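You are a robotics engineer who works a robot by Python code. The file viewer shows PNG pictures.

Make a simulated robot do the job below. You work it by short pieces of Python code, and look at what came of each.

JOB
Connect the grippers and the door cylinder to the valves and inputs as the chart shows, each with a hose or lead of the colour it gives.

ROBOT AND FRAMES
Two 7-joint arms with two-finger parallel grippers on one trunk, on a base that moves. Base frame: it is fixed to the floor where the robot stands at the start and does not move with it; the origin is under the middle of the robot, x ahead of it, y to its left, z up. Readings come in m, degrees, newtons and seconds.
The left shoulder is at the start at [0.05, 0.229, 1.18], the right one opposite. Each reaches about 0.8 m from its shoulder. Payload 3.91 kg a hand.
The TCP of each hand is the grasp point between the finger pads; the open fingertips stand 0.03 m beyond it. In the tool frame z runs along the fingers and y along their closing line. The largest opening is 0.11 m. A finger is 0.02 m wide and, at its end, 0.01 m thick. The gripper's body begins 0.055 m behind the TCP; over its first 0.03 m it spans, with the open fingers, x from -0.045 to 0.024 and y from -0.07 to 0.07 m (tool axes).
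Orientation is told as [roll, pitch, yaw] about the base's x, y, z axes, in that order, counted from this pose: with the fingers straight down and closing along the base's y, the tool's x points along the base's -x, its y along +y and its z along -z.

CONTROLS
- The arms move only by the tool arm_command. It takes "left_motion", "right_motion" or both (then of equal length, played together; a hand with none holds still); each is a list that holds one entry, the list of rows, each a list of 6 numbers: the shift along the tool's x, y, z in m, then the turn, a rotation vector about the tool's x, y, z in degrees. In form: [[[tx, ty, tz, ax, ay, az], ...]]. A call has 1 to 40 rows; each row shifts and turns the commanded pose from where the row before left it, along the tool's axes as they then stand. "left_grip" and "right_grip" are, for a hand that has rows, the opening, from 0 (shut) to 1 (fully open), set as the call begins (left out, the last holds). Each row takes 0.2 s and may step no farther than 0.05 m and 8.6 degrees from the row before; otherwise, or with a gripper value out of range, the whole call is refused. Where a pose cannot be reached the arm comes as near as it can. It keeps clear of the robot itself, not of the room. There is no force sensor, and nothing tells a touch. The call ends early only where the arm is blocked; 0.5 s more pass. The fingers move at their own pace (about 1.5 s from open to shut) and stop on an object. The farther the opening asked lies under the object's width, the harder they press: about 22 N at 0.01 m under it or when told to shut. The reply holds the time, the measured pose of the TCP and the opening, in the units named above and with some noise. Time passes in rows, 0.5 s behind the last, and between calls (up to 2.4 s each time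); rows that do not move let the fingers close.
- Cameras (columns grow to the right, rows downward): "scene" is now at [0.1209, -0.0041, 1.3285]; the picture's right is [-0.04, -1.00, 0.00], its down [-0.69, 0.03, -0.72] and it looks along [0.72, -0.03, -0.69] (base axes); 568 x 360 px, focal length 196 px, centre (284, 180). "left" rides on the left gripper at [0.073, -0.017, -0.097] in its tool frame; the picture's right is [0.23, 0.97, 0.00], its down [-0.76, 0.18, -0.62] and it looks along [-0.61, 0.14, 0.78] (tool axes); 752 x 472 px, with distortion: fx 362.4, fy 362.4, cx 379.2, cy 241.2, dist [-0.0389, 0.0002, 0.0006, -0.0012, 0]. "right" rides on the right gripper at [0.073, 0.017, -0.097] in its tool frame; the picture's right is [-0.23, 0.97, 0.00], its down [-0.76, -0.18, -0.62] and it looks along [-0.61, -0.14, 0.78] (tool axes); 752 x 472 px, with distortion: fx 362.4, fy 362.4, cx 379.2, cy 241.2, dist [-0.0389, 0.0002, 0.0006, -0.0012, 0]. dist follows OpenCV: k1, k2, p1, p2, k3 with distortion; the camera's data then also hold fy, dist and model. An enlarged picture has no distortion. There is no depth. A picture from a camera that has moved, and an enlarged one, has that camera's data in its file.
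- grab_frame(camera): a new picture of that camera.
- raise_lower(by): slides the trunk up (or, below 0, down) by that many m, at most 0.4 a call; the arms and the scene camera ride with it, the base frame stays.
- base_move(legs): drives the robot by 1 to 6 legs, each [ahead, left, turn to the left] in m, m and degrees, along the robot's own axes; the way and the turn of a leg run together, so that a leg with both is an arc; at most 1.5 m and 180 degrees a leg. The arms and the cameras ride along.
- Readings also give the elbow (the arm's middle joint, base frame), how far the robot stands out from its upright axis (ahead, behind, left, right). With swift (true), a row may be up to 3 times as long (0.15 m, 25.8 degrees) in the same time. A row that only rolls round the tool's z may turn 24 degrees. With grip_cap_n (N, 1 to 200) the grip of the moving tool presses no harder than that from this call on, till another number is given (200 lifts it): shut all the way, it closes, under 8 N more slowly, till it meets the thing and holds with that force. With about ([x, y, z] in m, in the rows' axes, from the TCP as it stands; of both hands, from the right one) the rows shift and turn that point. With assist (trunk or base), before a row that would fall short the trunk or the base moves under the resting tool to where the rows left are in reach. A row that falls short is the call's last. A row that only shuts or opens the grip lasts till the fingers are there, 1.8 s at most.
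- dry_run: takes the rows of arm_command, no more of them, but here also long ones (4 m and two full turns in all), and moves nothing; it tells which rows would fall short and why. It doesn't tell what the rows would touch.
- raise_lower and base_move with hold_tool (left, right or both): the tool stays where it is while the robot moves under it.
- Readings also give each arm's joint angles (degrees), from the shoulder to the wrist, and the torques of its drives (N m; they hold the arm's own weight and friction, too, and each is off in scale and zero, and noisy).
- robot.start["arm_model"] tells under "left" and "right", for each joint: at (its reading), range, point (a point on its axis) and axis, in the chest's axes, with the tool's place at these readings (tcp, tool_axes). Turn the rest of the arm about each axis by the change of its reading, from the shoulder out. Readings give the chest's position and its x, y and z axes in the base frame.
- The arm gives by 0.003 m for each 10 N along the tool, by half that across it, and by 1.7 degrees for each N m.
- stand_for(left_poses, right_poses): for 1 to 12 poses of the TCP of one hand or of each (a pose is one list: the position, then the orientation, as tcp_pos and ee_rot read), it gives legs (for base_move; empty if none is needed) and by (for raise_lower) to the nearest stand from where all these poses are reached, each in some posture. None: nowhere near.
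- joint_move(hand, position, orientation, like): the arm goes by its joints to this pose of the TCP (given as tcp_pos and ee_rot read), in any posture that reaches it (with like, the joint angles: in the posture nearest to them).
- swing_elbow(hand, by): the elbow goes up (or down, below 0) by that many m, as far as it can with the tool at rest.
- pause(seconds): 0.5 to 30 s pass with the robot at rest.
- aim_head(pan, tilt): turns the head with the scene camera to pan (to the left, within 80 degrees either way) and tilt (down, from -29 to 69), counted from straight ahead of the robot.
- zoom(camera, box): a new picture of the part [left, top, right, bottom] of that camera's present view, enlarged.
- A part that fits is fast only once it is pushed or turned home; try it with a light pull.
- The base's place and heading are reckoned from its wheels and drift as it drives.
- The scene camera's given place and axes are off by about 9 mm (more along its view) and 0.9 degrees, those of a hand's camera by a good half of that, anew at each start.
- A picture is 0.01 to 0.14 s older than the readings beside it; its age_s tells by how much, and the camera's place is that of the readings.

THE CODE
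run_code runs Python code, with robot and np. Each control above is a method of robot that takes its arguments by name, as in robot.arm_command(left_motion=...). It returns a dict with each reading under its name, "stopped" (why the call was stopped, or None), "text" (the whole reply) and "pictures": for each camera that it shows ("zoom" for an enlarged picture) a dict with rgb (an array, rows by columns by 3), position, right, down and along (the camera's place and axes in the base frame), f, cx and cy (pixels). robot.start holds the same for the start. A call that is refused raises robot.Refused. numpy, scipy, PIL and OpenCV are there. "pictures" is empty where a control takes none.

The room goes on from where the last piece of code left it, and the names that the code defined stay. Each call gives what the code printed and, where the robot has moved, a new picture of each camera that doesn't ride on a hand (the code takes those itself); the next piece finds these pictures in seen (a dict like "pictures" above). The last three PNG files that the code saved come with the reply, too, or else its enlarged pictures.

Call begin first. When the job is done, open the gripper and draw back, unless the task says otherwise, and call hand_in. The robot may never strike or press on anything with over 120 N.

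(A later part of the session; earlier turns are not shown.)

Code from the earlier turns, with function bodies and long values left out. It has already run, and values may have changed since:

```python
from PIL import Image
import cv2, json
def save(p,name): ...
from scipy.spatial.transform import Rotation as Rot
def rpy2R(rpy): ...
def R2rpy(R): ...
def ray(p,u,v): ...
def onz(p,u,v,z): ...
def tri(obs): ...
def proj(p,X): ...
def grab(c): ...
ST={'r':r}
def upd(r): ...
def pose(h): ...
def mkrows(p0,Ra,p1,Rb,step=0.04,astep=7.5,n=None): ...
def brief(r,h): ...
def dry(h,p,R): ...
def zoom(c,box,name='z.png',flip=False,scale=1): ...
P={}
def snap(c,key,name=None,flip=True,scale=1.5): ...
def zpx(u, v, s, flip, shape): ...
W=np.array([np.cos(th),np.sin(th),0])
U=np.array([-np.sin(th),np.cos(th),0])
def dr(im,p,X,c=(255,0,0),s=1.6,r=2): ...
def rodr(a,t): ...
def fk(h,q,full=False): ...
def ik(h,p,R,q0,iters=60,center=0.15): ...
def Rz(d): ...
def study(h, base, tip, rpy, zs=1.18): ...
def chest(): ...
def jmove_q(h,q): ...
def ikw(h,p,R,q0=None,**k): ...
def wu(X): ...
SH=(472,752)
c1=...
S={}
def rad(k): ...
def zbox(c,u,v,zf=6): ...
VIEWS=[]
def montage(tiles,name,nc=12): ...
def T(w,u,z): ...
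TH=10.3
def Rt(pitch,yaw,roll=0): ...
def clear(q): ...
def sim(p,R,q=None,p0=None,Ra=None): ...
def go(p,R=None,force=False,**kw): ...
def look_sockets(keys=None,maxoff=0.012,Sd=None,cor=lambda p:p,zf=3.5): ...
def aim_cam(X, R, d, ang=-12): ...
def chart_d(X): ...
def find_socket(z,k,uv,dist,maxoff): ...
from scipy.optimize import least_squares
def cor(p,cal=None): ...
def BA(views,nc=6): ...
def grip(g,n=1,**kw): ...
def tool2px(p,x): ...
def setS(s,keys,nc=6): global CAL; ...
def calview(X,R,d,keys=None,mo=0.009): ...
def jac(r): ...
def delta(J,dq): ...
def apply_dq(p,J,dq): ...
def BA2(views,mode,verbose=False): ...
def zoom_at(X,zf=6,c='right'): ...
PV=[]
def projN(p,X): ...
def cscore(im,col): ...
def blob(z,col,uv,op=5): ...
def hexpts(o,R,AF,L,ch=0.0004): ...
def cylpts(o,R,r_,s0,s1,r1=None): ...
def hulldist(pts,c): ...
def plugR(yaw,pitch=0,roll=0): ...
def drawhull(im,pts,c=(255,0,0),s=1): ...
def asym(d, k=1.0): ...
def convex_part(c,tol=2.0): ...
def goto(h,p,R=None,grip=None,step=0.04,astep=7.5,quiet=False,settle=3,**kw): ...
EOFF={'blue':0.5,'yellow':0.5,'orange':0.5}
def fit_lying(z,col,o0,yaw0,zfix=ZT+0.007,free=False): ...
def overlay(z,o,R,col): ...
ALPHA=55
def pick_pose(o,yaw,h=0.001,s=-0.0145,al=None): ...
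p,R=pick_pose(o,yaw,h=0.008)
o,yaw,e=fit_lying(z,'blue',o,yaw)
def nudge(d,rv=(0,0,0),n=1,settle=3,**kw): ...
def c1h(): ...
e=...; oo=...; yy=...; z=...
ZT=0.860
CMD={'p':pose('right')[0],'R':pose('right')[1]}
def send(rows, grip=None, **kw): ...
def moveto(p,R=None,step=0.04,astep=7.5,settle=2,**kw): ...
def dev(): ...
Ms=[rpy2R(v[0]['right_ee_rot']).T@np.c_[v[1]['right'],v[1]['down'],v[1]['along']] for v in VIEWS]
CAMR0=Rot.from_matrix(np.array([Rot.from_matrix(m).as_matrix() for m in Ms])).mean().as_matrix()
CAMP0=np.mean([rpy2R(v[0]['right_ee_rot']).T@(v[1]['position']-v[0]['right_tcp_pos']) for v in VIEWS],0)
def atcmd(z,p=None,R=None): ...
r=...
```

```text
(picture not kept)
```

```python
DB=[]
def upd(r):
    ST['r']=r
    o_,C=chest();q=np.array(r['right_joint angles']);pf,Rf=fk('right',q)
    if not DB or np.abs(DB[-1][0]-q).max()>0.25:
        DB.append((q,C.T@(np.array(r['right_tcp_pos'])-o_)-pf))
    return r
def est():
    r=ST['r'];o_,C=chest();q=np.array(r['right_joint angles']);pf,Rf=fk('right',q)
    Q=np.array([d[0] for d in DB]);E=np.array([d[1] for d in DB]);d2=((Q-q)**2).sum(1)
    w=np.exp(-d2/(2*18**2))+0.02/(1+d2/900)**2;off=(E*w[:,None]).sum(0)/w.sum()
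    return o_+C@(pf+off),rpy2R(r['right_ee_rot'])
def cam(z):
    p,R=est();return cor(atcmd(z,p,R))
def zoom_at(X,zf=6):
    u,v=proj(cam(P['h1']),X);return cam(zbox('right',u,v,zf))
upd(robot.pause(seconds=0.5))
def servo_to(p,R,tol=0.0005,n=3,**kw):
    for i in range(n):
        pe,Re=est();d=p-pe;dR=R@Re.T
        if np.linalg.norm(d)<tol and np.degrees(Rot.from_matrix(dR).magnitude())<0.3: break
        r=moveto(CMD['p']+d,dR@CMD['R'],**kw)
        if not r['ok']: break
def force(t0):
    r=ST['r'];o_,C=chest();P_,RR,pts,axs=fk('right',r['right_joint angles'],True);tip=P_+0.03*RR[:,2]
    J=np.cross(axs,tip-pts);w=np.array([1,1,1,1.5,4,4,4.]);F=np.linalg.lstsq(J*w[:,None],-(np.array(r['right_joint torques'])-t0)*w,rcond=None)[0];return C@F
def tq(): return np.array(ST['r']['right_joint torques'])
z=zoom_at(o-0.008*U,4);o,yaw,e=fit_lying(z,'blue',o,yaw,ZT+0.007)
p,R=pick_pose(o,yaw,h=0.005);servo_to(p,R,step=0.01)
z=zoom_at(o-0.008*U,4);o,yaw,e=fit_lying(z,'blue',o,yaw,ZT+0.007);t0=tq()
p,R=pick_pose(o,yaw,h=0.0008);servo_to(p,R,step=0.004,n=1);print(wu(p),wu(est()[0]),force(t0).round(1))
z0=zoom_at(o-0.008*U,4);o,yaw,e=fit_lying(z0,'blue',o,yaw,ZT+0.007);pe,Re=est();print('in tool',Re.T@(o-pe),Re.T@plugR(yaw)[:,0])
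r=send([[0]*6],grip=0,grip_cap_n=6);r=send([[0]*6]*3,grip=0,grip_cap_n=200);print(r['right_gripper_width'],force(t0).round(1))
z1=zoom_at(o-0.008*U,4)
r=moveto(CMD['p']+[0,0,0.03],step=0.01);print(r['right_gripper_width'],force(t0).round(1))
z2=zoom_at(o-0.008*U+[0,0,0.03],4)
montage([z['rgb'][:,170:560] for z in (z0,z1,z2)],'m.png',3)
```

```text
[ 0.5443 -0.0376  0.8862] [ 0.544  -0.0376  0.8861] [-0.1  1.9 -1.6]
in tool [0.00344141 0.00081085 0.03817226] [ 0.57354626 -0.00025017  0.81917314]
0.0145 [ 0.2  1.2 -1. ]
0.0145 [-0.3  1.  -0.9]
at 132 s; pictures: scene, m.png
```

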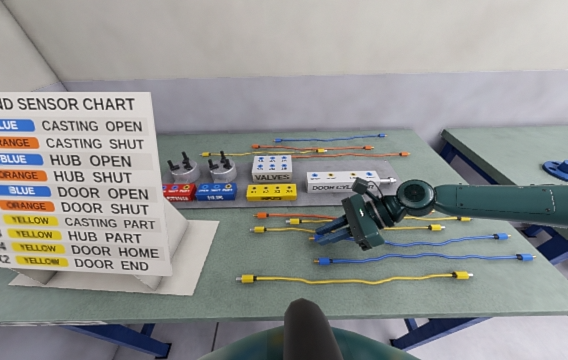

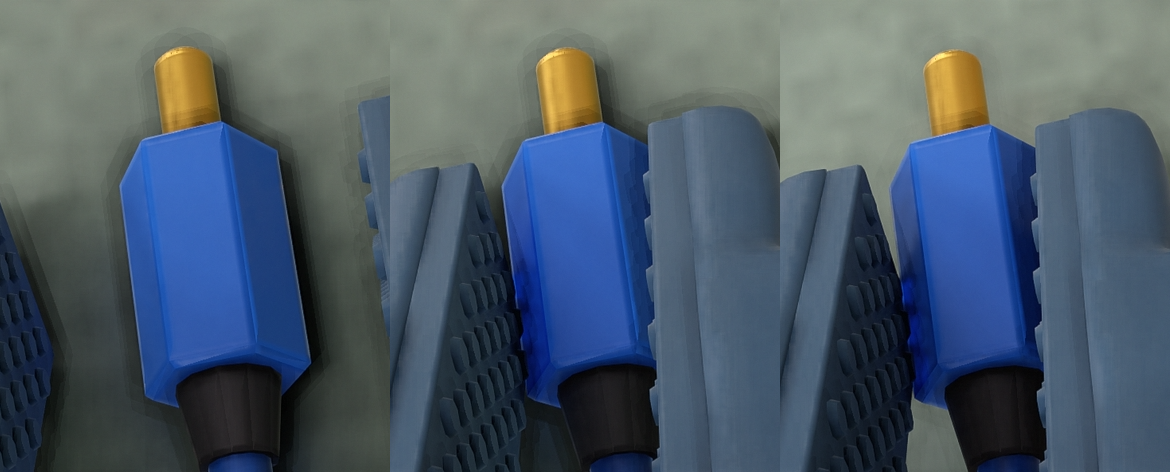

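```python
def go(p,R=None,force=False,quiet=False,**kw):
    p=np.array(p,float)
    if R is None:R=CMD['R']
    s_=sim(p,R)
    if not force and (s_['err']>0.003 or s_['chart']<0.025 or s_['armz']<0.885): raise Exception('unsafe '+str(s_))
    r=moveto(p,R,**kw)
    pe,Re=est();e=np.linalg.norm(pe-p)
    if not quiet or e>0.005 or r['stopped']:
        c,z=clear(r['right_joint angles'])
        print('at',wu(pe),(R2rpy(Re)-[0,0,TH]).round(1),'w',r['right_gripper_width'],'q',np.round(r['right_joint angles']).astype(int),'chart %.2f armz %.2f'%(c,z),'err %.4f'%e)
    if not r['ok']: raise Exception('move ended early')
    return r
H={'o':np.array([0.00344,0.0,0.03817]),'a':np.array([0.5736,0,0.8192]),'col':'blue'}
def ins_pose(X,yaw,h):
    al=np.degrees(np.arctan2(H['a'][0],H['a'][2]));R=Rt(-al,yaw)
    a=R@H['a'];ax=np.cross(a,[0,0,-1.]);R=Rot.from_rotvec(ax).as_matrix()@R
    return X+[0,0,h]-R@(H['o']+0.012*H['a']),R
go(T(0.56,-0.03,1.0),step=0.025)
p,R=ins_pose(S['2A'],-1,0.03)
go(T(0.70,0.05,1.04),R,step=0.02,astep=6)
go(p,R,step=0.02)
snap('right','i1',scale=1)
zoom('scene',[200,110,480,290],'z2.png',scale=1.5)
```

```text
at [ 0.5615 -0.0309  1.0023] [ -0.7  55.  -90.4] w 0.0145 q [  94   57 -109  114  136  -36  116] chart 0.24 armz 1.01 err 0.0029
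at [0.7011 0.0515 1.0435] [ -0.2 -34.6  -0.9] w 0.0145 q [ 120    8 -123   94   81  -57   90] chart 0.12 armz 1.08 err 0.0039
at [0.8321 0.0995 0.9911] [ -0.3 -34.6  -0.8] w 0.0145 q [  97  -11 -119   42   88  -55   60] chart 0.13 armz 1.03 err 0.0032
at 141 s; pictures: scene, i1.png, z2.png
```

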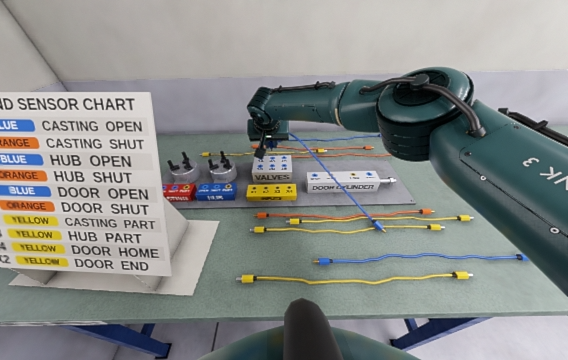

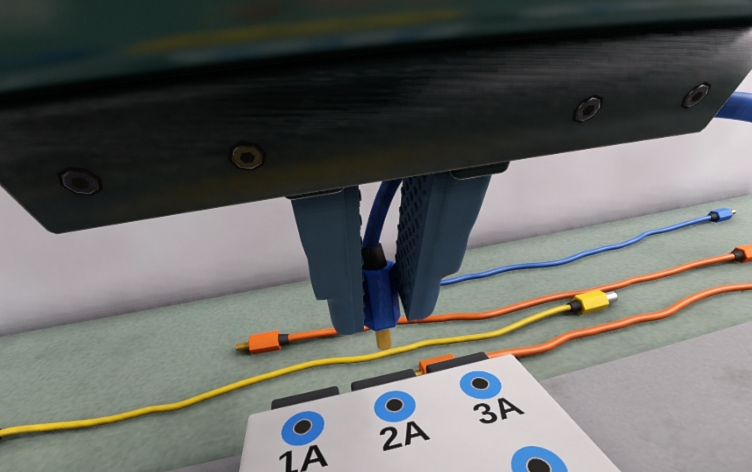

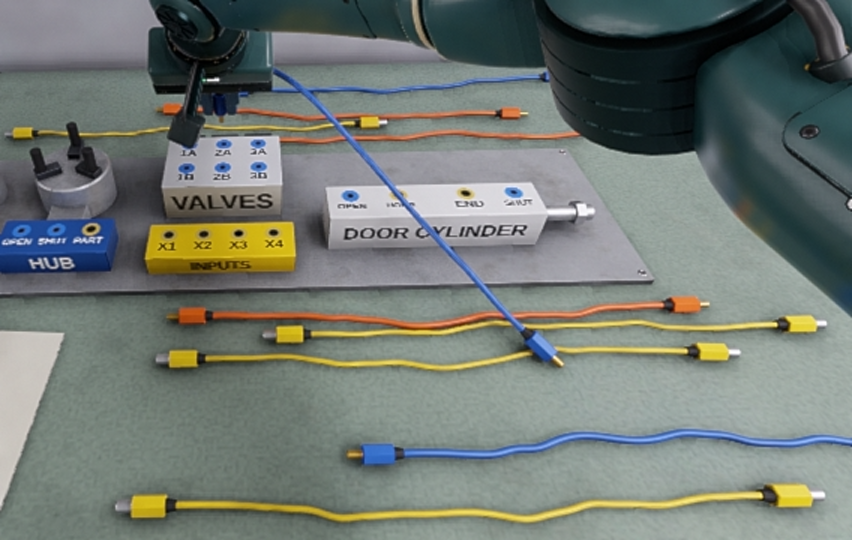

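```python
def toolcam(z): return cor(atcmd(z,np.zeros(3),np.eye(3)))
def zoom_tool(x,zf=6):
    u,v=proj(toolcam(P['h1']),x);return toolcam(zbox('right',u,v,zf))
def HR(a,roll=0):
    y=np.array([0,1.,0]);y=y-a*(a@y);y/=np.linalg.norm(y);return np.c_[a,y,np.cross(a,y)]@rodr(np.array([1.,0,0]),np.radians(roll))
zt=zoom_tool(H['o']-0.006*H['a'],5)
im=overlay(zt,H['o'],HR(H['a']),'blue')
Image.fromarray(im[::-1,::-1]).save('z.png')
def sock_fix(keys,maxoff=0.006,zf=4,show=None):
    """where the board is, as seen now: returns shift to add to S (in est() frame)"""
    p,out,tiles=look_sockets(keys,maxoff=maxoff,cor=cam,zf=zf)
    if show: montage(tiles,show)
    if not out: return None,out
    def res(d): return np.r_[np.concatenate([(proj(cam(z),S[k]+d)-uv)*((S[k]-cam(z)['position'])@cam(z)['along'])/z['f']*1000 for k,(z,uv,_) in out.items()]),d[2]*1000*0.06]
    s_=least_squares(res,np.zeros(3),x_scale=1e-3,loss='soft_l1',f_scale=0.2)
    print('seen',list(out),'shift',(wu(s_.x)*1000).round(1),'res',np.abs(s_.fun[:-1]).max().round(2))
    return s_.x,out
d,out=sock_fix(['1A','2A','3A','3B','2B','1B'])
```

```text
seen ['1A', '2A', '3A'] shift [-0.3 -0.1  1. ] res 0.26
at 141 s; pictures: z.png
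```

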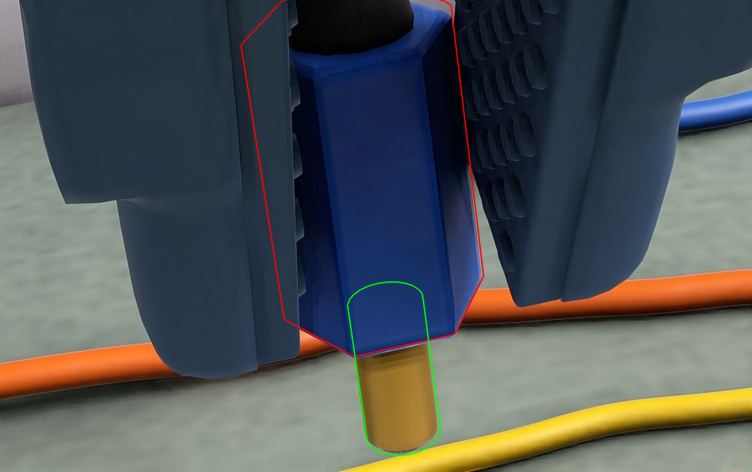

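```python
def tip(): 
    p,R=est();return p+R@(H['o']+0.012*H['a'])
X=S['2A']+d
p,R=ins_pose(X,-1,0.012);servo_to(p,R,step=0.01,n=1)
p,R=ins_pose(X,-1,0.004);servo_to(p,R,step=0.005,n=2)
d,out=sock_fix(['1A','2A','3A','3B','2B','1B']);X=S['2A']+d;print('tip-socket',(wu(tip()-X)*1000).round(1))
z=zoom_at(X+[0,0,0.006],6);pe,Re=est();im=overlay(z,pe+Re@H['o'],Re@HR(H['a']),'blue')
dr(im,z,X,(255,0,0),s=1,r=3);dr(im,z,np.r_[tip()[:2],X[2]],(0,255,0),s=1,r=3)
Image.fromarray(im[::-1,::-1]).save('z.png')
```

```text
seen ['1A', '3A', '3B', '2B'] shift [-0.3 -0.3 -0.1] res 0.24
tip-socket [-0.   1.2  4. ]
at 144 s; pictures: scene, z.png
```

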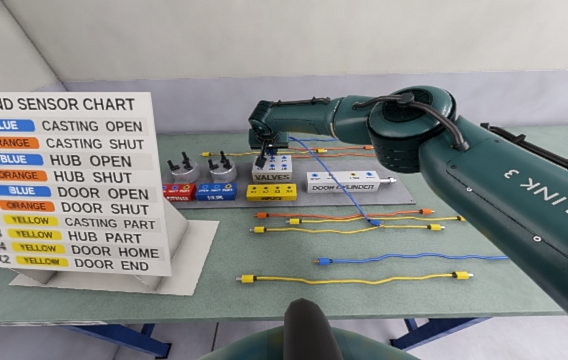

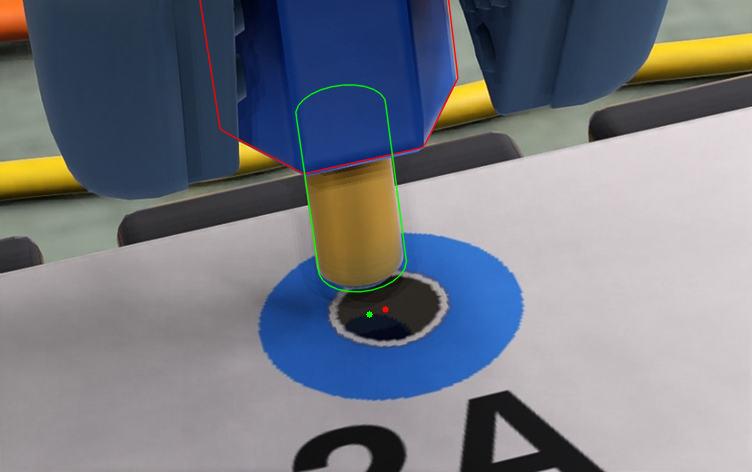

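```python
def rel(X): return (wu(tip()-X)*1000).round(1)
e=tip()-X;moveto(CMD['p']-np.r_[e[:2],0.002]);print(rel(X))
e=tip()-X
if np.linalg.norm(e[:2])>0.0004: moveto(CMD['p']-np.r_[e[:2],0.0005]);print(rel(X))
t0=tq();ims=[]
for i in range(3):
    moveto(CMD['p']+[0,0,-0.0015]);F=force(t0);print(rel(X),wu(F).round(1))
    if i in(0,2): z=zoom_at(X+[0,0,0.006],6);ims.append(z['rgb'][::-1,::-1][:,130:620])
    if abs(F[2])>5:break
montage(ims,'m.png')
```

```text
[ 0.8 -0.7  3.1]
[ 0.6 -0.3  1.3]
[0.6 0.4 0.7] [-0.  -0.4  0.3]
[-0.4  0.1 -1. ] [-0.5 -0.   1.6]
[ 0.2 -0.6 -0.9] [-0.4 -0.   2.7]
at 148 s; pictures: scene, m.png
```

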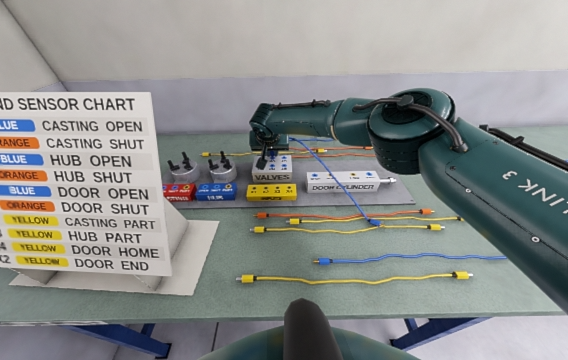

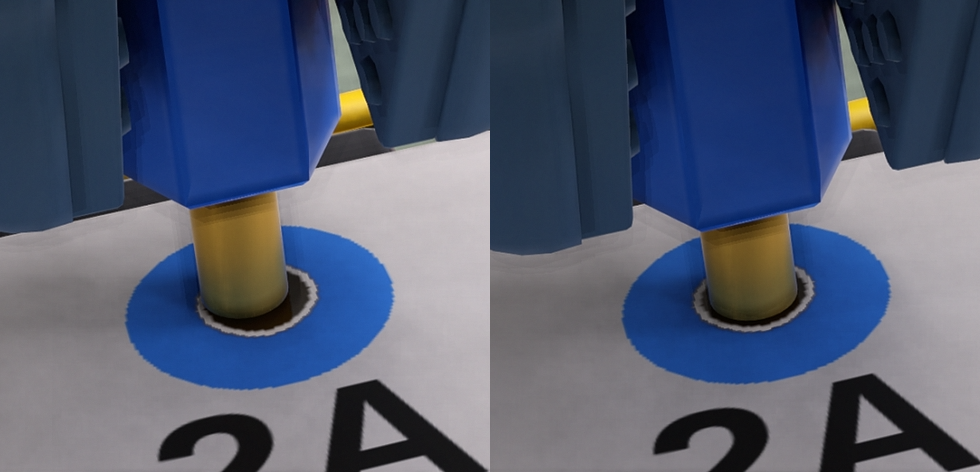

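```python
ims=[]
for i in range(10):
    r=moveto(CMD['p']+[0,0,-0.0015]);F=force(t0);print(rel(X),wu(F).round(1),r['right_gripper_width'],(dev()[0]*1000).round(1))
    if i in(1,4): z=zoom_at(X+[0,0,0.008],5);ims.append(z['rgb'][::-1,::-1][:,180:570])
    if abs(F[2])>10:break
z=zoom_at(X+[0,0,0.008],5);ims.append(z['rgb'][::-1,::-1][:,180:570])
montage(ims,'m.png')
```

```text
[ 0.3 -1.  -2. ] [-0.6 -0.1  3.9] 0.0145 [-0.   0.4  1.7]
[ 0.4 -1.2 -3.9] [-1.7 -0.6  3.7] 0.0145 [-0.5 -0.2  2.4]
[ 0.2 -1.  -2.4] [-2.6 -0.9  5.3] 0.0145 [-0.6 -0.1  3.4]
[ 0.1 -0.8 -3.1] [-2.8 -1.2  6.7] 0.0145 [-0.   1.2  5.7]
[ 0.  -0.9 -3.7] [-3.2 -1.3  8.1] 0.0145 [-0.   1.2  6.7]
[-0.3 -0.4 -4.2] [-2.  -1.1  9.4] 0.0145 [-1.5  0.9  6.2]
[-0.5 -0.4 -5.6] [-2.  -1.2 10.6] 0.0145 [-1.6  0.9  7.2]
at 153 s; pictures: scene, m.png
```

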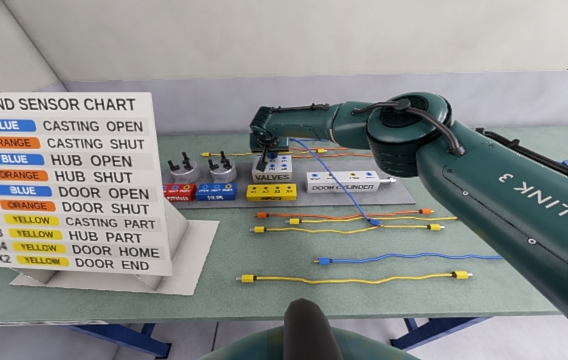

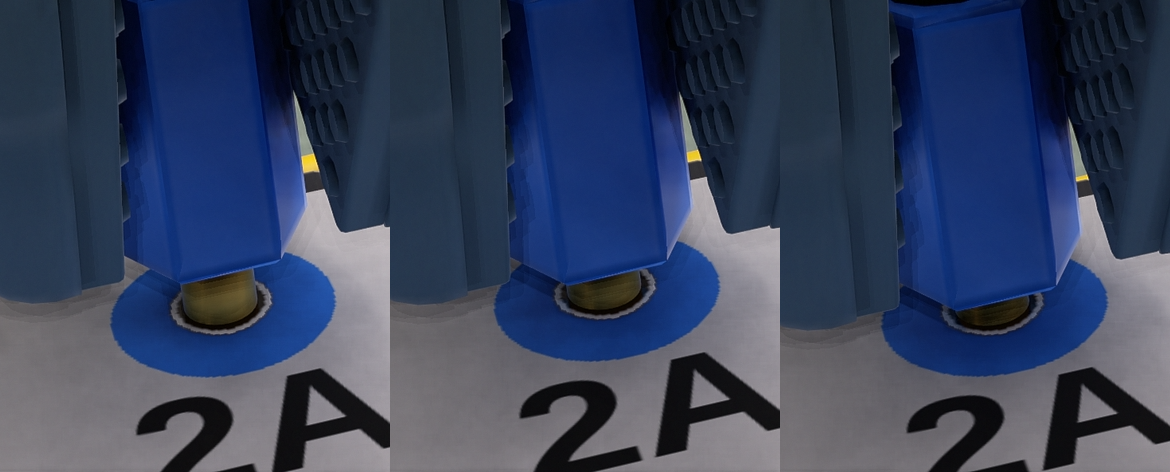

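```python
ims=[]
for i in range(12):
    r=moveto(CMD['p']+[0,0,-0.0015]);F=force(t0);print(rel(X),wu(F).round(1),r['right_gripper_width'],(dev()[0]*1000).round(1))
    if i in(1,4): z=zoom_at(X+[0,0,0.008],5);ims.append(z['rgb'][::-1,::-1][:,180:570])
    if abs(F[2])>19 or rel(X)[2]<-13.5:break
z=zoom_at(X+[0,0,0.008],5);ims.append(z['rgb'][::-1,::-1][:,180:570])
montage(ims,'m.png')
```

```text
[ 0.  -0.7 -7.8] [-3.2 -2.8  9.5] 0.0145 [0.5 2.1 5.6]
[ 0.  -0.6 -9.2] [-0.2 -2.1  9. ] 0.0145 [-0.4  1.3  6.9]
[ 0.3 -1.1 -9.9] [-0.8 -2.4 10.5] 0.0145 [-0.5  1.3  8.4]
[ -0.2  -0.5 -10.1] [-3.3 -3.1 13.5] 0.0145 [-0.5  1.4  9.8]
[-0.3 -0.  -9.6] [-3.9 -3.2 15. ] 0.0145 [-0.5  1.4 11.3]
[-0.5  0.3 -9.8] [-2.3 -1.5 16.4] 0.0146 [-0.7  1.2 12.7]
[ -0.5   0.4 -10. ] [-2.7 -2.5 17.6] 0.0146 [-0.8  1.3 14.1]
[-0.   0.1 -9.3] [-2.6 -1.5 19. ] 0.0146 [-0.8  1.2 15.6]
at 158 s; pictures: scene, m.png
```

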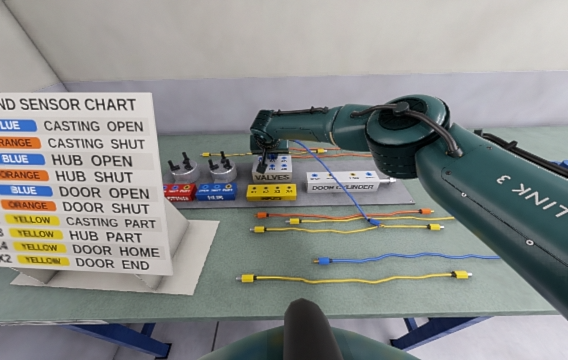

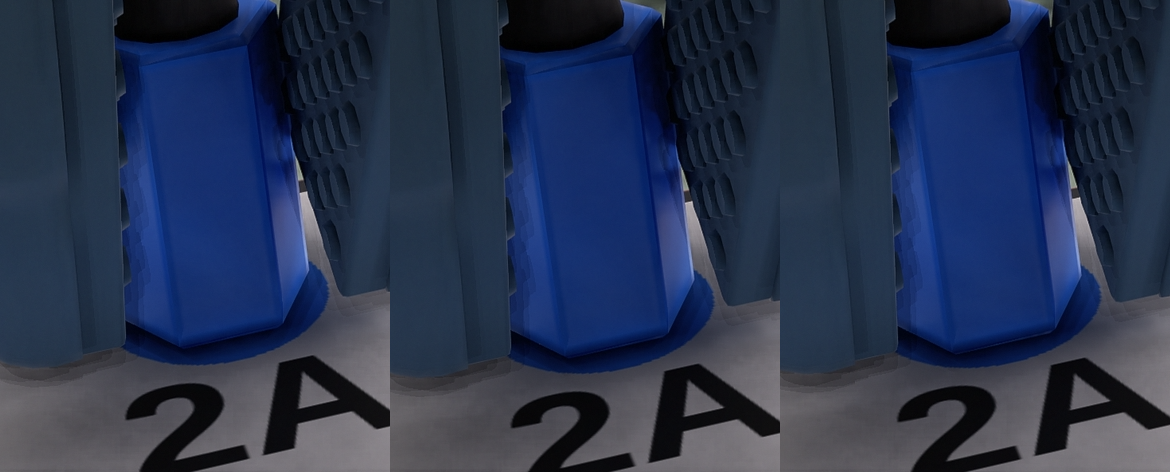

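```python
moveto(CMD['p']+[0,0,0.013],step=0.005);print(rel(X),wu(force(t0)).round(1))
for i in range(6):
    r=moveto(CMD['p']+[0,0,0.0015]);F=force(t0);print(rel(X),wu(F).round(1),(dev()[0]*1000).round(1))
    if F[2]<-4:break
d,out=sock_fix(['1A','3A','3B','2B','1B']);X2=S['2A']+d;print(rel(X2))
z=zoom_at(X+[0,0,0.008],5);pe,Re=est();im=z['rgb'].copy();drawhull(im,projN(z,hexpts(X2,Re@HR(H['a']),0.014,0.024)))
drawhull(im,projN(z,cylpts(X2,Re@HR(H['a']),0.01,0,0.00001)),(0,255,0))
Image.fromarray(im[::-1,::-1]).save('z.png')
```

```text
[ 0.6 -0.3 -9.7] [-0.2 -0.2  2.4]
[ 0.6 -0.1 -9.3] [-0.3 -0.4  0.9] [-0.   1.3  1.6]
[  0.2  -0.1 -10.4] [-0.2 -0.2 -1.7] [0.1 1.3 0.2]
[  0.3  -0.4 -10.3] [-0.7 -0.  -5.9] [ 0.5 -0.2 -1.1]
seen ['1A', '3A', '3B', '2B', '1B'] shift [ 0.6 -0.6  0.5] res 0.23
[ -0.6  -0.1 -10.9]
at 161 s; pictures: scene, z.png
```

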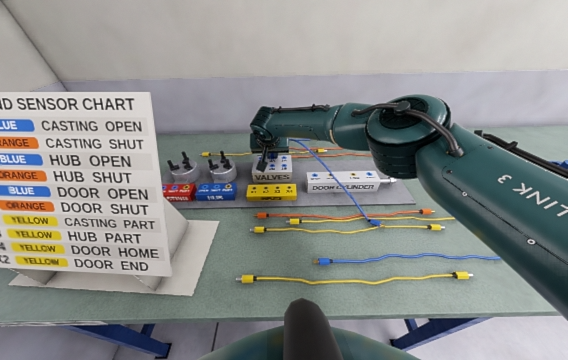

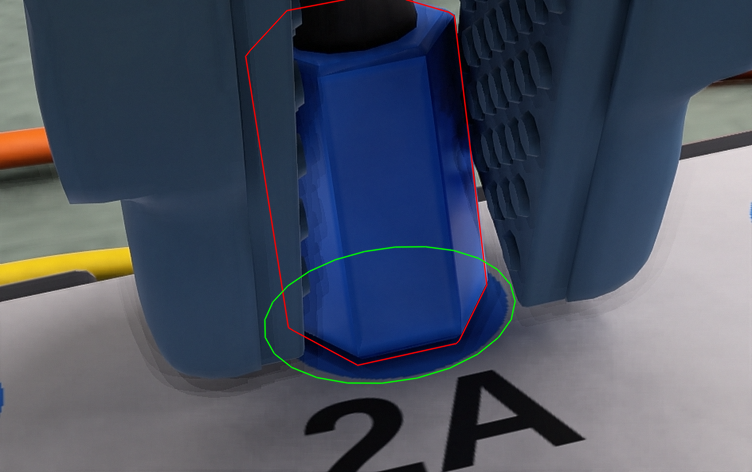

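```python
moveto(CMD['p']+[0,0,-0.0025]);print(wu(force(t0)).round(1))
def release(g=0.26,back=0.05):
    send([[0]*6],grip=g);send([[0]*6]*2)
    moveto(CMD['p']-CMD['R'][:,2]*back*0.5+[0,0,0.002],step=0.008,settle=0);moveto(CMD['p']-CMD['R'][:,2]*back*0.5,step=0.015)
release()
z=zoom_at(X+[0,0,0.012],4);Image.fromarray(z['rgb'][::-1,::-1]).save('z.png')
go(T(0.62,-0.10,1.08),Rt(-10,20),step=0.025)
zoom('scene',[220,120,460,272],'z2.png',scale=1.5)
```

```text
[-1.6 -0.4 -3.4]
at [ 0.6185 -0.0995  1.0811] [  0.3 -10.   20.2] w 0.0289 q [ 121   41 -113  107  105  -74   40] chart 0.27 armz 1.14 err 0.0019
at 170 s; pictures: scene, z.png, z2.png
```

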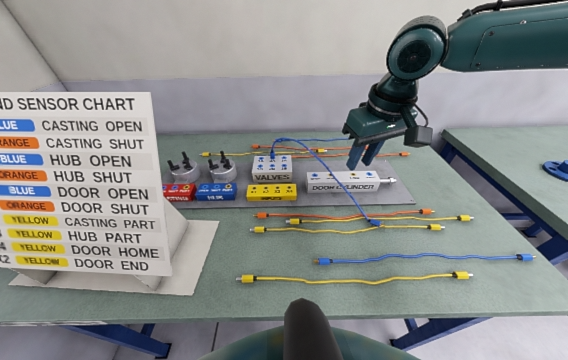

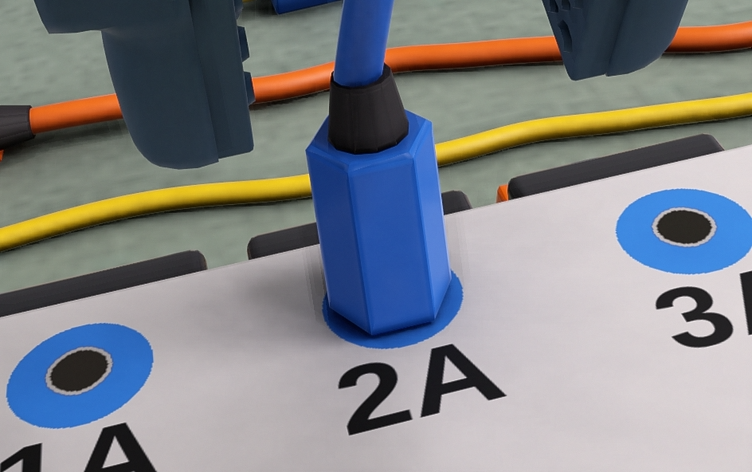

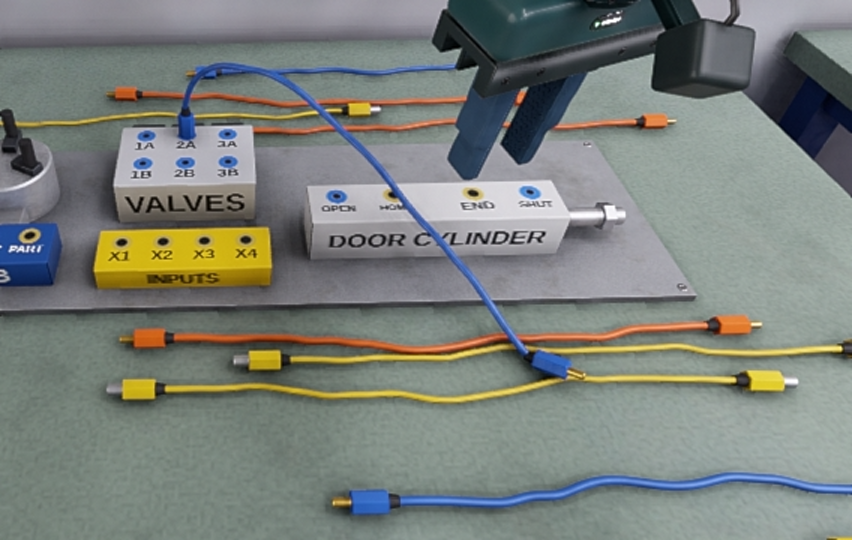

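```python
def sc_pt(u,v,z=0.868,s=None): return onz(s or seen['scene'],u,v,z)
Xc=sc_pt(374,222.5);print(wu(Xc))
for yw in (60,75,90):
    p,R=pick_pose(Xc,yw+TH-180,h=0.0);print(yw,ikw('right',p,R,[80,30,-110,100,90,-100,-20]))
def two_views(Xc,R,d=0.21,base=0.03,zf=5):
    zs=[]
    for sg in(-1,1):
        go(aim_cam(Xc,R,d)+R[:,1]*base*sg,R,quiet=True,grip=0.8);zs.append(zoom_at(Xc,zf))
    return zs
zs=two_views(Xc,Rt(5,45))
montage([z['rgb'][:,100:650] for z in zs],'m.png')
```

```text
[ 0.6145 -0.2033  0.868 ]
60 (array([  84.99626301,   10.28019516, -122.52384281,   59.11156757,   90.89545216, -112.53105181,  -13.7783645 ]), np.float64(2.1419487379331664e-16), np.float64(2.4689481862477294))
75 (array([  87.98677982,   12.18602447, -124.80748548,   73.02546483,   84.18705823, -108.88660687,  -15.39536774]), np.float64(3.036951141116024e-16), np.float64(6.11339312721374))
90 (array([  89.99272844,   14.71037148, -126.22027542,   86.06815405,   75.22342286, -106.27711658,  -17.38568234]), np.float64(3.3664381592295e-16), np.float64(8.722883416541407))
at 172 s; pictures: scene, m.png
```

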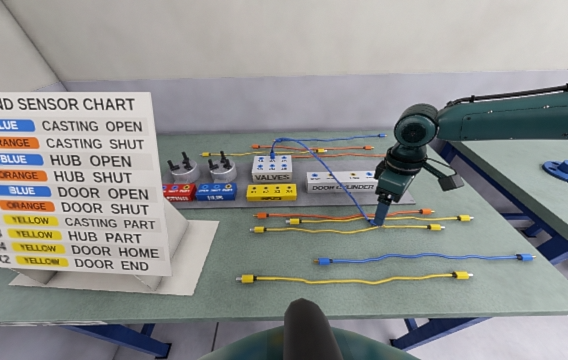

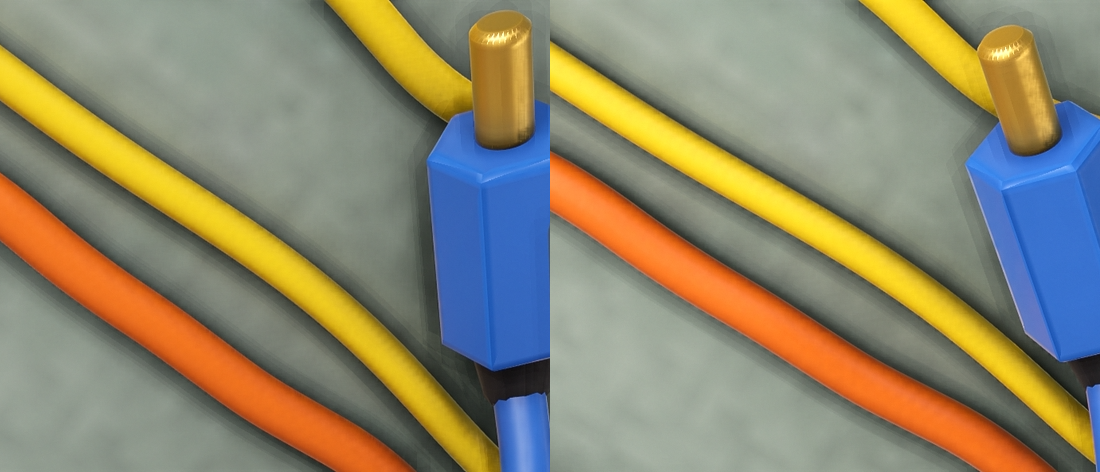

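```python
def fit6(zs,col,Xc,yaw0,verbose=True):
    cs=[convex_part(blob(z,col,proj(z,Xc))) for z in zs]
    cen=tri([(z,*c.mean(0)) for z,c in zip(zs,cs)])[0] if len(zs)>1 else onz(zs[0],*cs[0].mean(0),Xc[2])
    def mk(y): R=plugR(*y[3:6]);return y[:3]+0.012*R[:,0],R
    def res(y):
        Pn=hexpts(*mk(y),0.014,0.024)
        return np.concatenate([hulldist(projN(z,Pn),c)+EOFF[col] for z,c in zip(zs,cs)])
    best=None
    for ro in(0,20,40):
        y=np.r_[cen,yaw0,0,ro]
        for l,k in(('soft_l1',6),('cauchy',2)): s_=least_squares(res,y,loss=l,f_scale=k,x_scale=[1e-3]*3+[3,3,3],max_nfev=40);y=s_.x
        if best is None or s_.cost<best.cost: best=s_
    o_,R=mk(best.x)
    if verbose: print('centre',wu(best.x[:3]),'yaw(table) %.1f pitch(down+) %.1f roll %.1f'%(best.x[3]-TH,best.x[4],(best.x[5]+30)%60-30),'res %.2f'%np.median(np.abs(best.fun)))
    return o_,R
def crop(im,z,X,w=300,h=400,flip=False):
    u,v=proj(z,X);t=cv2.getRectSubPix(im,(w,h),(float(u),float(v)));return t[::-1,::-1] if flip else t
Xc2=onz(zs[1],570,250,0.868)
o,Rp=fit6(zs,'blue',Xc2,-120+TH)
montage([crop(overlay(z,o,Rp,'blue'),z,o-0.008*Rp[:,0],350,460) for z in zs],'m.png')
# scene calibration
sp=grab('scene');obs=[]
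for keys_ in(['hO','hS','hP','cP','X1'],['X2','X3','X4','1B','2B','3B','1A','3A'],['dO','dH','dE']):
    c_=np.mean([proj(sp,S[k]) for k in keys_],0);z=zbox('scene',*c_,5)
    for k in keys_:
        dist=(S[k]-z['position'])@z['along'];uv=proj(z,S[k]);g=cv2.GaussianBlur(z['rgb'].max(2).astype(np.float32),(0,0),2.5)
        obs.append((k,z,uv))
    im=z['rgb'].copy()
    for k in keys_: dr(im,z,S[k],s=1)
    P['sc'+keys_[0]]=z;Image.fromarray(im).save('sc_'+keys_[0]+'.png') if keys_[0]!='dO' else None
```

```text
centre [ 0.601  -0.1806  0.8642] yaw(table) -132.3 pitch(down+) -13.8 roll -1.9 res 0.57
at 172 s; pictures: m.png, sc_hO.png, sc_X2.png
```

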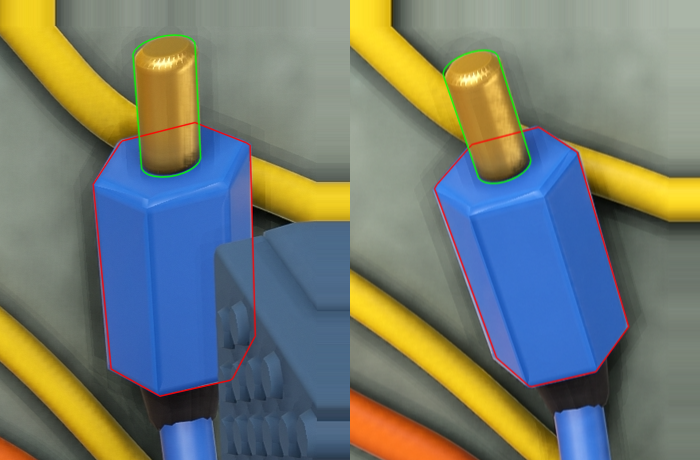

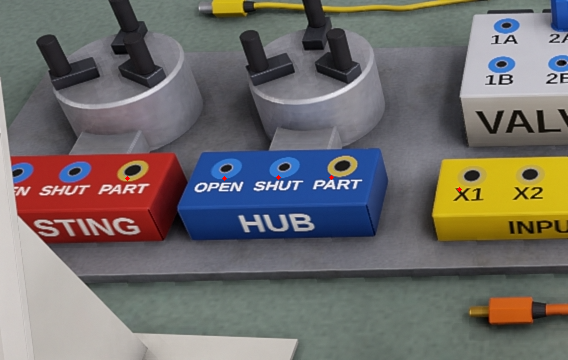

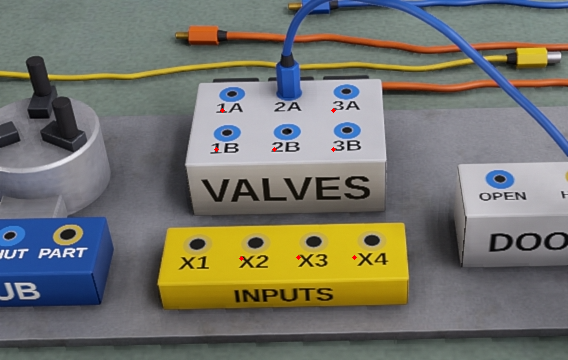

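```python
for col,zl,o0,y0 in [('blue',[z0]+[v[0] for v in PV],T(0.544,-0.002,0.867),100.3),('yellow',[v[1] for v in PV],T(0.6166,0.0508,0.867),99)]:
    for eo in(0.5,1.0,1.5,2.0) if col=='blue' else (0,0.5):
        EOFF[col]=eo;print(col,eo,[round(fit_lying(z,col,o0,y0,0.867,free=True)[0][2],4) for z in zl])
EOFF.update(blue=1.5,yellow=0.4,orange=0.8)
ob=[(P['schO'],'cP',(132,170)),(P['schO'],'hP',(341,165)),(P['schO'],'X1',(471,175)),(P['schO'],'1A',(506,25)),(P['scX2'],'X4',(371,241)),(P['scX2'],'3A',(346,92)),(P['scX2'],'1B',(227,133)),(P['scX2'],'dO',(499,179))]
def r_(x): return np.r_[np.concatenate([proj(cor(z,x),S[k])-uv for z,k,uv in ob]),x[:3]/0.008,x[3:]/0.015]
s_=least_squares(r_,np.zeros(6),x_scale=1e-3);SCAL=s_.x;print(SCAL[:3]*1000,np.degrees(SCAL[3:]),s_.fun[:-6].round(1))
def scam(z): return cor(z,SCAL)
for k,uv in [('hO',(226,168)),('hS',(285,167)),('cS',(75,171))]: print(k,wu(onz(scam(P['schO']),*uv,0.897)))
def sc_pt(u,v,z=0.868,s=None): return onz(scam(s or seen['scene']),u,v,z)
print(wu(sc_pt(374,222.5)))
def marg(base,zs,tip_,rpy,q0=[90,20,-110,80,85,-80,0]):
    R=rpy2R(rpy);p=np.array(tip_)-0.03*R[:,2];C=Rz(base[2]);o_=np.array([base[0],base[1],zs])
    q0=np.array(q0,float);q0[6]=40-0.9*rpy[2]
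    q,e,mg=ik('right',C.T@(p-o_),C.T@R,q0,iters=40);return round(mg) if e<0.002 else -1
tests=[('R48',(0.6,-0.18,0.87),(0,55,48)),('R48a62',(0.6,-0.18,0.87),(0,62,48)),('R90',(0.6,-0.1,0.87),(0,55,90)),('L',(0.62,0.12,0.87),(0,55,-90)),('Lnear',(0.47,0.14,0.87),(0,55,-90)),('cO',(0.737,0.437,0.91),(0,-35,70)),('1A',(0.853,0.14,0.92),(0,-35,0)),('dS',(0.75,-0.2,0.92),(0,-35,0)),('farL',(0.97,0.15,0.87),(0,55,-120)),('farR',(0.95,-0.1,0.87),(0,55,120))]
print([t[0] for t in tests])
for base in[(0.16,0.07,0),(0.23,0.1,0),(0.23,0.2,0),(0.23,0.2,15),(0.24,0.1,25),(0.23,0.3,15)]:
    for zs_ in(1.12,1.18,1.27): print(base,zs_,[marg(base,zs_,t[1],t[2]) for t in tests])
```

```text
blue 0.5 [np.float64(0.8636), np.float64(0.8641), np.float64(0.8631), np.float64(0.8648)]
blue 1.0 [np.float64(0.8643), np.float64(0.8652), np.float64(0.8642), np.float64(0.8658)]
blue 1.5 [np.float64(0.8649), np.float64(0.8662), np.float64(0.8654), np.float64(0.8668)]
blue 2.0 [np.float64(0.8654), np.float64(0.8672), np.float64(0.8665), np.float64(0.8678)]
yellow 0 [np.float64(0.867), np.float64(0.8648), np.float64(0.8665)]
yellow 0.5 [np.float64(0.868), np.float64(0.8659), np.float64(0.8674)]
[-5.69429261  8.26495659 16.25993482] [-0.26039782 -0.38824539  0.97918571] [ 0.4 -0.4 -0.5  0.5  0.7  0.3  0.3  0.1 -0.  -0.4 -0.5 -0.4 -0.3 -0.5 -0.2  0.7]
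hO [0.7347 0.3068 0.897 ]
hS [0.7339 0.27   0.897 ]
cS [0.7365 0.4007 0.897 ]
[ 0.6018 -0.1795  0.868 ]
['R48', 'R48a62', 'R90', 'L', 'Lnear', 'cO', '1A', 'dS', 'farL', 'farR']
(0.16, 0.07, 0) 1.12 [-1, -1, 7, 37, 12, -1, 9, 42, -1, -1]
(0.16, 0.07, 0) 1.18 [0, -1, 7, 45, 20, -1, 7, 44, -1, -1]
(0.16, 0.07, 0) 1.27 [3, -1, 7, 48, 32, -1, -1, 51, -1, -1]
(0.23, 0.1, 0) 1.12 [3, 0, 10, 29, 3, -1, 26, 27, -1, -1]
(0.23, 0.1, 0) 1.18 [5, 1, 10, 36, 11, -1, 26, 29, -1, -1]
(0.23, 0.1, 0) 1.27 [8, 3, 9, 49, 25, -1, 23, 36, -1, -1]
(0.23, 0.2, 0) 1.12 [2, 0, 9, 29, 0, 14, 43, 34, 5, 29]
(0.23, 0.2, 0) 1.18 [5, 2, 9, 35, 8, 13, 43, 36, -1, -1]
(0.23, 0.2, 0) 1.27 [9, 5, 9, 48, 23, 10, 41, 43, -1, -1]
(0.23, 0.2, 15) 1.12 [-1, -1, 2, 18, -1, 36, 38, 25, 43, 27]
(0.23, 0.2, 15) 1.18 [2, 0, 4, 24, 0, 35, 42, 27, 46, 32]
(0.23, 0.2, 15) 1.27 [11, 8, 8, 37, 17, 33, 48, 34, 18, 33]
(0.24, 0.1, 25) 1.12 [-1, -1, 7, 9, -1, 32, 32, 8, 22, 17]
(0.24, 0.1, 25) 1.18 [4, 2, 8, 16, -1, 31, 35, 11, 32, 22]
(0.24, 0.1, 25) 1.27 [12, 9, 10, 16, 13, 28, 41, 19, 46, 31]
(0.23, 0.3, 15) 1.12 [-1, -1, -1, 21, -1, 44, 36, 36, 49, 35]
(0.23, 0.3, 15) 1.18 [3, 0, 0, 14, 7, 46, 38, 38, 42, 40]
(0.23, 0.3, 15) 1.27 [14, 10, 9, 14, -1, 51, 45, 46, -1, 35]
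at 172 s; pictures: none, as the robot has not moved
```

```python
print(wu(sc_pt(100,322,0.86)),wu(sc_pt(500,315,0.86)))
go(T(0.58,-0.18,1.08),Rt(0,30))
def sync():
    upd(robot.pause(seconds=0.5));CMD['p'],CMD['R']=est()
def base_to(w,u,hd):
    x,y,h=ST['r']['robot x, y, heading'];tgt=T(w,u,0);d=Rz(-h)@(tgt-[x,y,0])
    legs=[[float(d[0]),float(d[1]),0]] if np.linalg.norm(d)>0.004 else []
    if abs(hd+TH-h)>0.5: legs.append([0,0,float(hd+TH-h)])
    r=upd(robot.base_move(legs=legs));x,y,h=r['robot x, y, heading'];print('base',wu(np.array([x,y,0])),round(h-TH,1),r['stopped']);sync()
r=upd(robot.raise_lower(by=0.08));print(r['chest position'],r['trunk travel left (down, up)'])
base_to(0.225,0.2,14)
robot.aim_head(pan=-22,tilt=48);sync();print(wu(CMD['p']),ST['r']['chest position'],ST['r']['stands out'])
```

```text
[0.3991 0.4325 0.86  ] [ 0.3845 -0.347   0.86  ]
at [ 0.5803 -0.1823  1.0825] [ 0.1  0.3 30.2] w 0.0887 q [ 124   52 -116  109  110  -86   20] chart 0.35 armz 1.14 err 0.0034
[0.1481, 0.0932, 1.2625] [-0.483, 0.02]
base [0.2275 0.1889 0.    ] 13.5 None
[0.6951 0.0604 1.1622] [0.1898, 0.2287, 1.263] [0.474, 0.295, 0.512, 0.532]
at 180 s; pictures: scene
```

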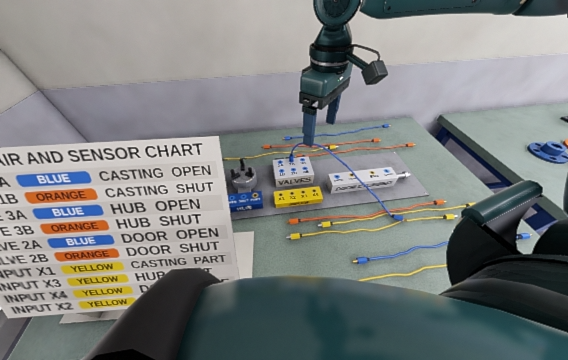

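```python
for k,u_ in[('hO',0.307),('hS',0.271),('hP',0.235),('cP',0.365),('cS',0.401),('cO',0.437)]: S[k]=T(S[k]@W,u_,0.897)
USED={'2A'}
def register(views,maxoff=0.016,apply=True):
    obs=[]
    for X,R,d,keys in views:
        go(aim_cam(X,R,d),R,grip=1,quiet=True)
        p,out,tiles=look_sockets([k for k in keys if k not in USED],maxoff=maxoff,cor=cam,zf=3)
        obs+=[(k,cam(z),uv) for k,(z,uv,_) in out.items()]
    c0_=S['X3'].copy()
    def tr(x,X): return Rz(x[3])@(X-c0_)+c0_+x[:3]
    def res(x): return np.r_[np.concatenate([(proj(z,tr(x,S[k]))-uv)*((S[k]-z['position'])@z['along'])/z['f']*1000 for k,z,uv in obs]),x[2]*300]
    s_=least_squares(res,np.zeros(4),x_scale=[1e-3]*3+[0.2],loss='soft_l1',f_scale=0.4)
    print('shift',(wu(s_.x[:3])*1000).round(1),'yaw %.2f'%s_.x[3],' '.join(f"{k}:{s_.fun[2*j]:.1f},{s_.fun[2*j+1]:.1f}" for j,(k,_,_) in enumerate(obs)))
    if apply:
        x=s_.x.copy();x[2]=0
        for k in S:S[k]=tr(x,S[k])
    return obs
ob1=register([(S['X3'],Rt(-5,10),0.30,['X1','X2','X3','X4','1B','2B','3B','dO','dH','hP','hS'])])
ob2=register([(S['hO'],Rt(-10,75),0.27,['hO','hS','hP','cP','cS','cO'])],maxoff=0.006,apply=False)
snap('right','r1',scale=1)
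for k,z,uv in ob2: print(k,wu(onz(z,*uv,0.897)),wu(S[k]))
```

```text
shift [-2.6 -4.5 -0.9] yaw -0.35 X1:-0.1,0.1 X2:-0.1,-0.1 X3:0.0,-0.1 X4:0.0,-0.2 1B:-0.0,0.1 2B:0.2,0.1 3B:-0.0,-0.0 dH:-0.0,0.1
shift [ 0.4 -0.6 -0.8] yaw 0.03 hO:-0.0,0.0 hS:-0.0,-0.0 hP:-0.0,-0.0 cP:0.1,0.0 cS:-0.0,0.0 cO:-0.0,0.1
hO [0.7338 0.3014 0.897 ] [0.7338 0.3024 0.897 ]
hS [0.7329 0.2655 0.897 ] [0.7329 0.2665 0.897 ]
hP [0.732  0.2297 0.897 ] [0.732  0.2305 0.897 ]
cP [0.7352 0.3591 0.897 ] [0.7352 0.3604 0.897 ]
cS [0.736 0.395 0.897] [0.7361 0.3964 0.897 ]
cO [0.7369 0.4308 0.897 ] [0.737  0.4324 0.897 ]
at 184 s; pictures: scene, r1.png
```

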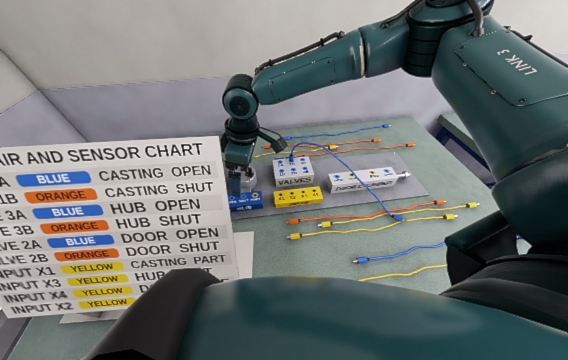

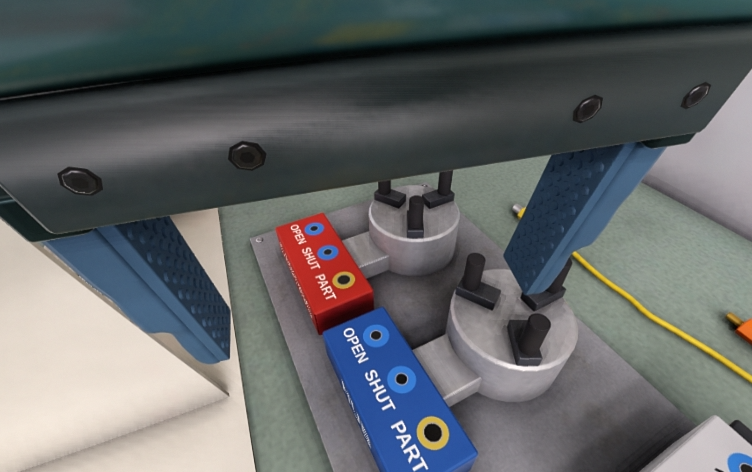

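```python
pc1=cor(P['c1'])
def relp(k,uvk,uv,zz): return (wu(onz(pc1,*zpx(*uv,1.3,True,SH),zz)-onz(pc1,*zpx(*uvk,1.3,True,SH),zz))*1000).round()
print('door',relp('dO',c1['dO'],(522,339),0.9125),relp('dO',c1['dO'],(509,283),0.9125))
print('inputs',relp('X4',c1['X4'],(482,388),0.891),relp('X4',c1['X4'],(472,339),0.891))
print('valves',relp('1B',c1['1B'],(277,314),0.913),relp('3B',c1['3B'],(449,287),0.913))
pr1=cam(P['r1'])
print('hub',[ (wu(onz(pr1,751-u,471-v,0.897)-S['hO'])*1000).round() for u,v in[(324,330),(374,308)]])
print('chuck',[wu(onz(pr1,751-u,471-v,0.905)) for u,v in[(512,320),(447,318),(415,210)]], 'jaw tops',[wu(onz(pr1,751-u,471-v,0.94)) for u,v in[(476,260),(539,320),(416,201)]])
print('chart base',[wu(onz(pr1,751-u,471-v,0.862)) for u,v in[(220,208),(254,470),(229,397)]])
def board(X):  # coordinates along the board, from X4
    e_u=(S['X1']-S['X4']);e_u[2]=0;e_u/=np.linalg.norm(e_u);e_w=np.array([e_u[1],-e_u[0],0]);d=np.atleast_2d(X)-S['X4']
    return np.c_[d@e_w,d@e_u,np.atleast_2d(X)[:,2]]
def boxes():
    b={k:board(S[k])[0] for k in S}
    B={'door':(b['dO'][0]-0.034,b['dO'][0]+0.017,b['dS'][1]-0.026,b['dO'][1]+0.026,0.913),'rod':(b['dO'][0]-0.02,b['dO'][0]+0.004,b['dS'][1]-0.09,b['dS'][1],0.902),
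     'valves':(b['1B'][0]-0.031,b['1A'][0]+0.04,b['3A'][1]-0.026,b['1A'][1]+0.026,0.914),'inputs':(-0.028,0.018,-0.022,b['X1'][1]+0.022,0.892),
     'hubcast':(b['hO'][0]-0.026,b['cO'][0]+0.014,b['hP'][1]-0.022,b['cO'][1]+0.022,0.898),'chucks':(b['hO'][0]+0.035,b['hO'][0]+0.125,b['hP'][1]-0.01,b['cO'][1]+0.01,0.945),
     'plate':(-0.06,0.17,-0.38,0.44,0.867),'table':(-0.4,0.6,-2,2,0.86)}
    for k in USED: B[k]=(b[k][0]-0.008,b[k][0]+0.008,b[k][1]-0.008,b[k][1]+0.008,b[k][2]+0.036)
    return B
def boxpts(x0,x1,y0,y1,z0,z1,st=0.012):
    g=[np.linspace(a,b,max(2,int((b-a)/st)+2)) for a,b in((x0,x1),(y0,y1),(z0,z1))];return np.array(np.meshgrid(*g)).reshape(3,-1).T
a_=np.linspace(0,2*np.pi,16,endpoint=False)
BODY=np.vstack([boxpts(-0.03,0.022,-0.068,0.068,-0.10,-0.055),boxpts(-0.046,-0.03,-0.03,0.03,-0.106,-0.068),boxpts(0.066,0.10,0.0,0.038,-0.125,-0.094)]+[np.c_[rr*np.cos(a_),rr*np.sin(a_),np.full(16,z_)] for z_,rr in((-0.12,0.04),(-0.15,0.045),(-0.19,0.055),(-0.23,0.045))])
def handclear(p,R,opening=0.03):
    fp=np.vstack([boxpts(-0.01,0.01,opening/2,opening/2+0.011,0,0.03,0.006),boxpts(-0.012,0.012,opening/2,opening/2+0.018,-0.055,0)]);fp=np.vstack([fp,fp*[1,-1,1]])
    out={}
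    for nm,pts in(('body',BODY),('fingers',fp)):
        X=board(pts@R.T+p);best=[]
        for k,(w0,w1,u0,u1,z1) in boxes().items():
            d=np.c_[np.maximum(w0-X[:,0],X[:,0]-w1),np.maximum(u0-X[:,1],X[:,1]-u1),X[:,2]-z1];dd=np.where((d<0).all(1),d.max(1),np.linalg.norm(np.maximum(d,0),axis=1));best.append((round(float(dd.min())*1000),k))
        out[nm]=sorted(best)[:3]
    return out
def pick_pose(o,Rp,al=55,s=-0.0145,below=0.0062,hmin=0.0008,zsup=None,up=0):
    a=Rp[:,0];yaw=np.degrees(np.arctan2(a[1],a[0]));R=rpy2R([0,al,yaw-180])
    n=np.cross(a,R[:,1]);n*=np.sign(n[2])
    C1=o+s*a-below*n;C1[2]=max(C1[2],(zsup or ZT)+hmin)
    return C1-R@np.array([-0.01,0,0.03])+[0,0,up],R
Rp_=plugR(-132.3+TH,-13);o_=T(0.599,-0.184,0.870)+0.012*Rp_[:,0]
for al in(45,50,55):
    p,R=pick_pose(o_,Rp_,al);print(al,handclear(p,R),ikw('right',p,R,[90,20,-120,80,90,-100,-10])[1:])
```

```text
door [-31.  26.   0.] [17. 24.  0.]
inputs [-25. -21.   0.] [ 15. -22.   0.]
valves [-30.  25.   0.] [-32. -24.   0.]
hub [array([-30.,  20.,   0.]), array([10., 19.,  0.])]
chuck [array([0.819 , 0.2611, 0.905 ]), array([0.7812, 0.2842, 0.905 ]), array([0.8278, 0.3974, 0.905 ])] jaw tops [array([0.808 , 0.2942, 0.94  ]), array([0.8081, 0.2391, 0.94  ]), array([0.8093, 0.3701, 0.94  ])]
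chart base [array([0.6623, 0.5613, 0.862 ]), array([0.6312, 0.2717, 0.862 ]), array([0.6269, 0.3261, 0.862 ])]
45 {'body': [(8, 'door'), (40, 'plate'), (44, 'rod')], 'fingers': [(3, 'table'), (22, 'plate'), (48, 'door')]} (np.float64(2.973224524332518e-16), np.float64(14.129287446306577))
50 {'body': [(4, 'door'), (32, 'plate'), (39, 'table')], 'fingers': [(3, 'table'), (20, 'plate'), (44, 'door')]} (np.float64(2.3042329830054014e-16), np.float64(11.620353294355297))
55 {'body': [(-4, 'door'), (23, 'plate'), (30, 'table')], 'fingers': [(3, 'table'), (18, 'plate'), (41, 'door')]} (np.float64(4.3692528258256637e-16), np.float64(9.36244381437487))
at 184 s; pictures: none, as the robot has not moved
```

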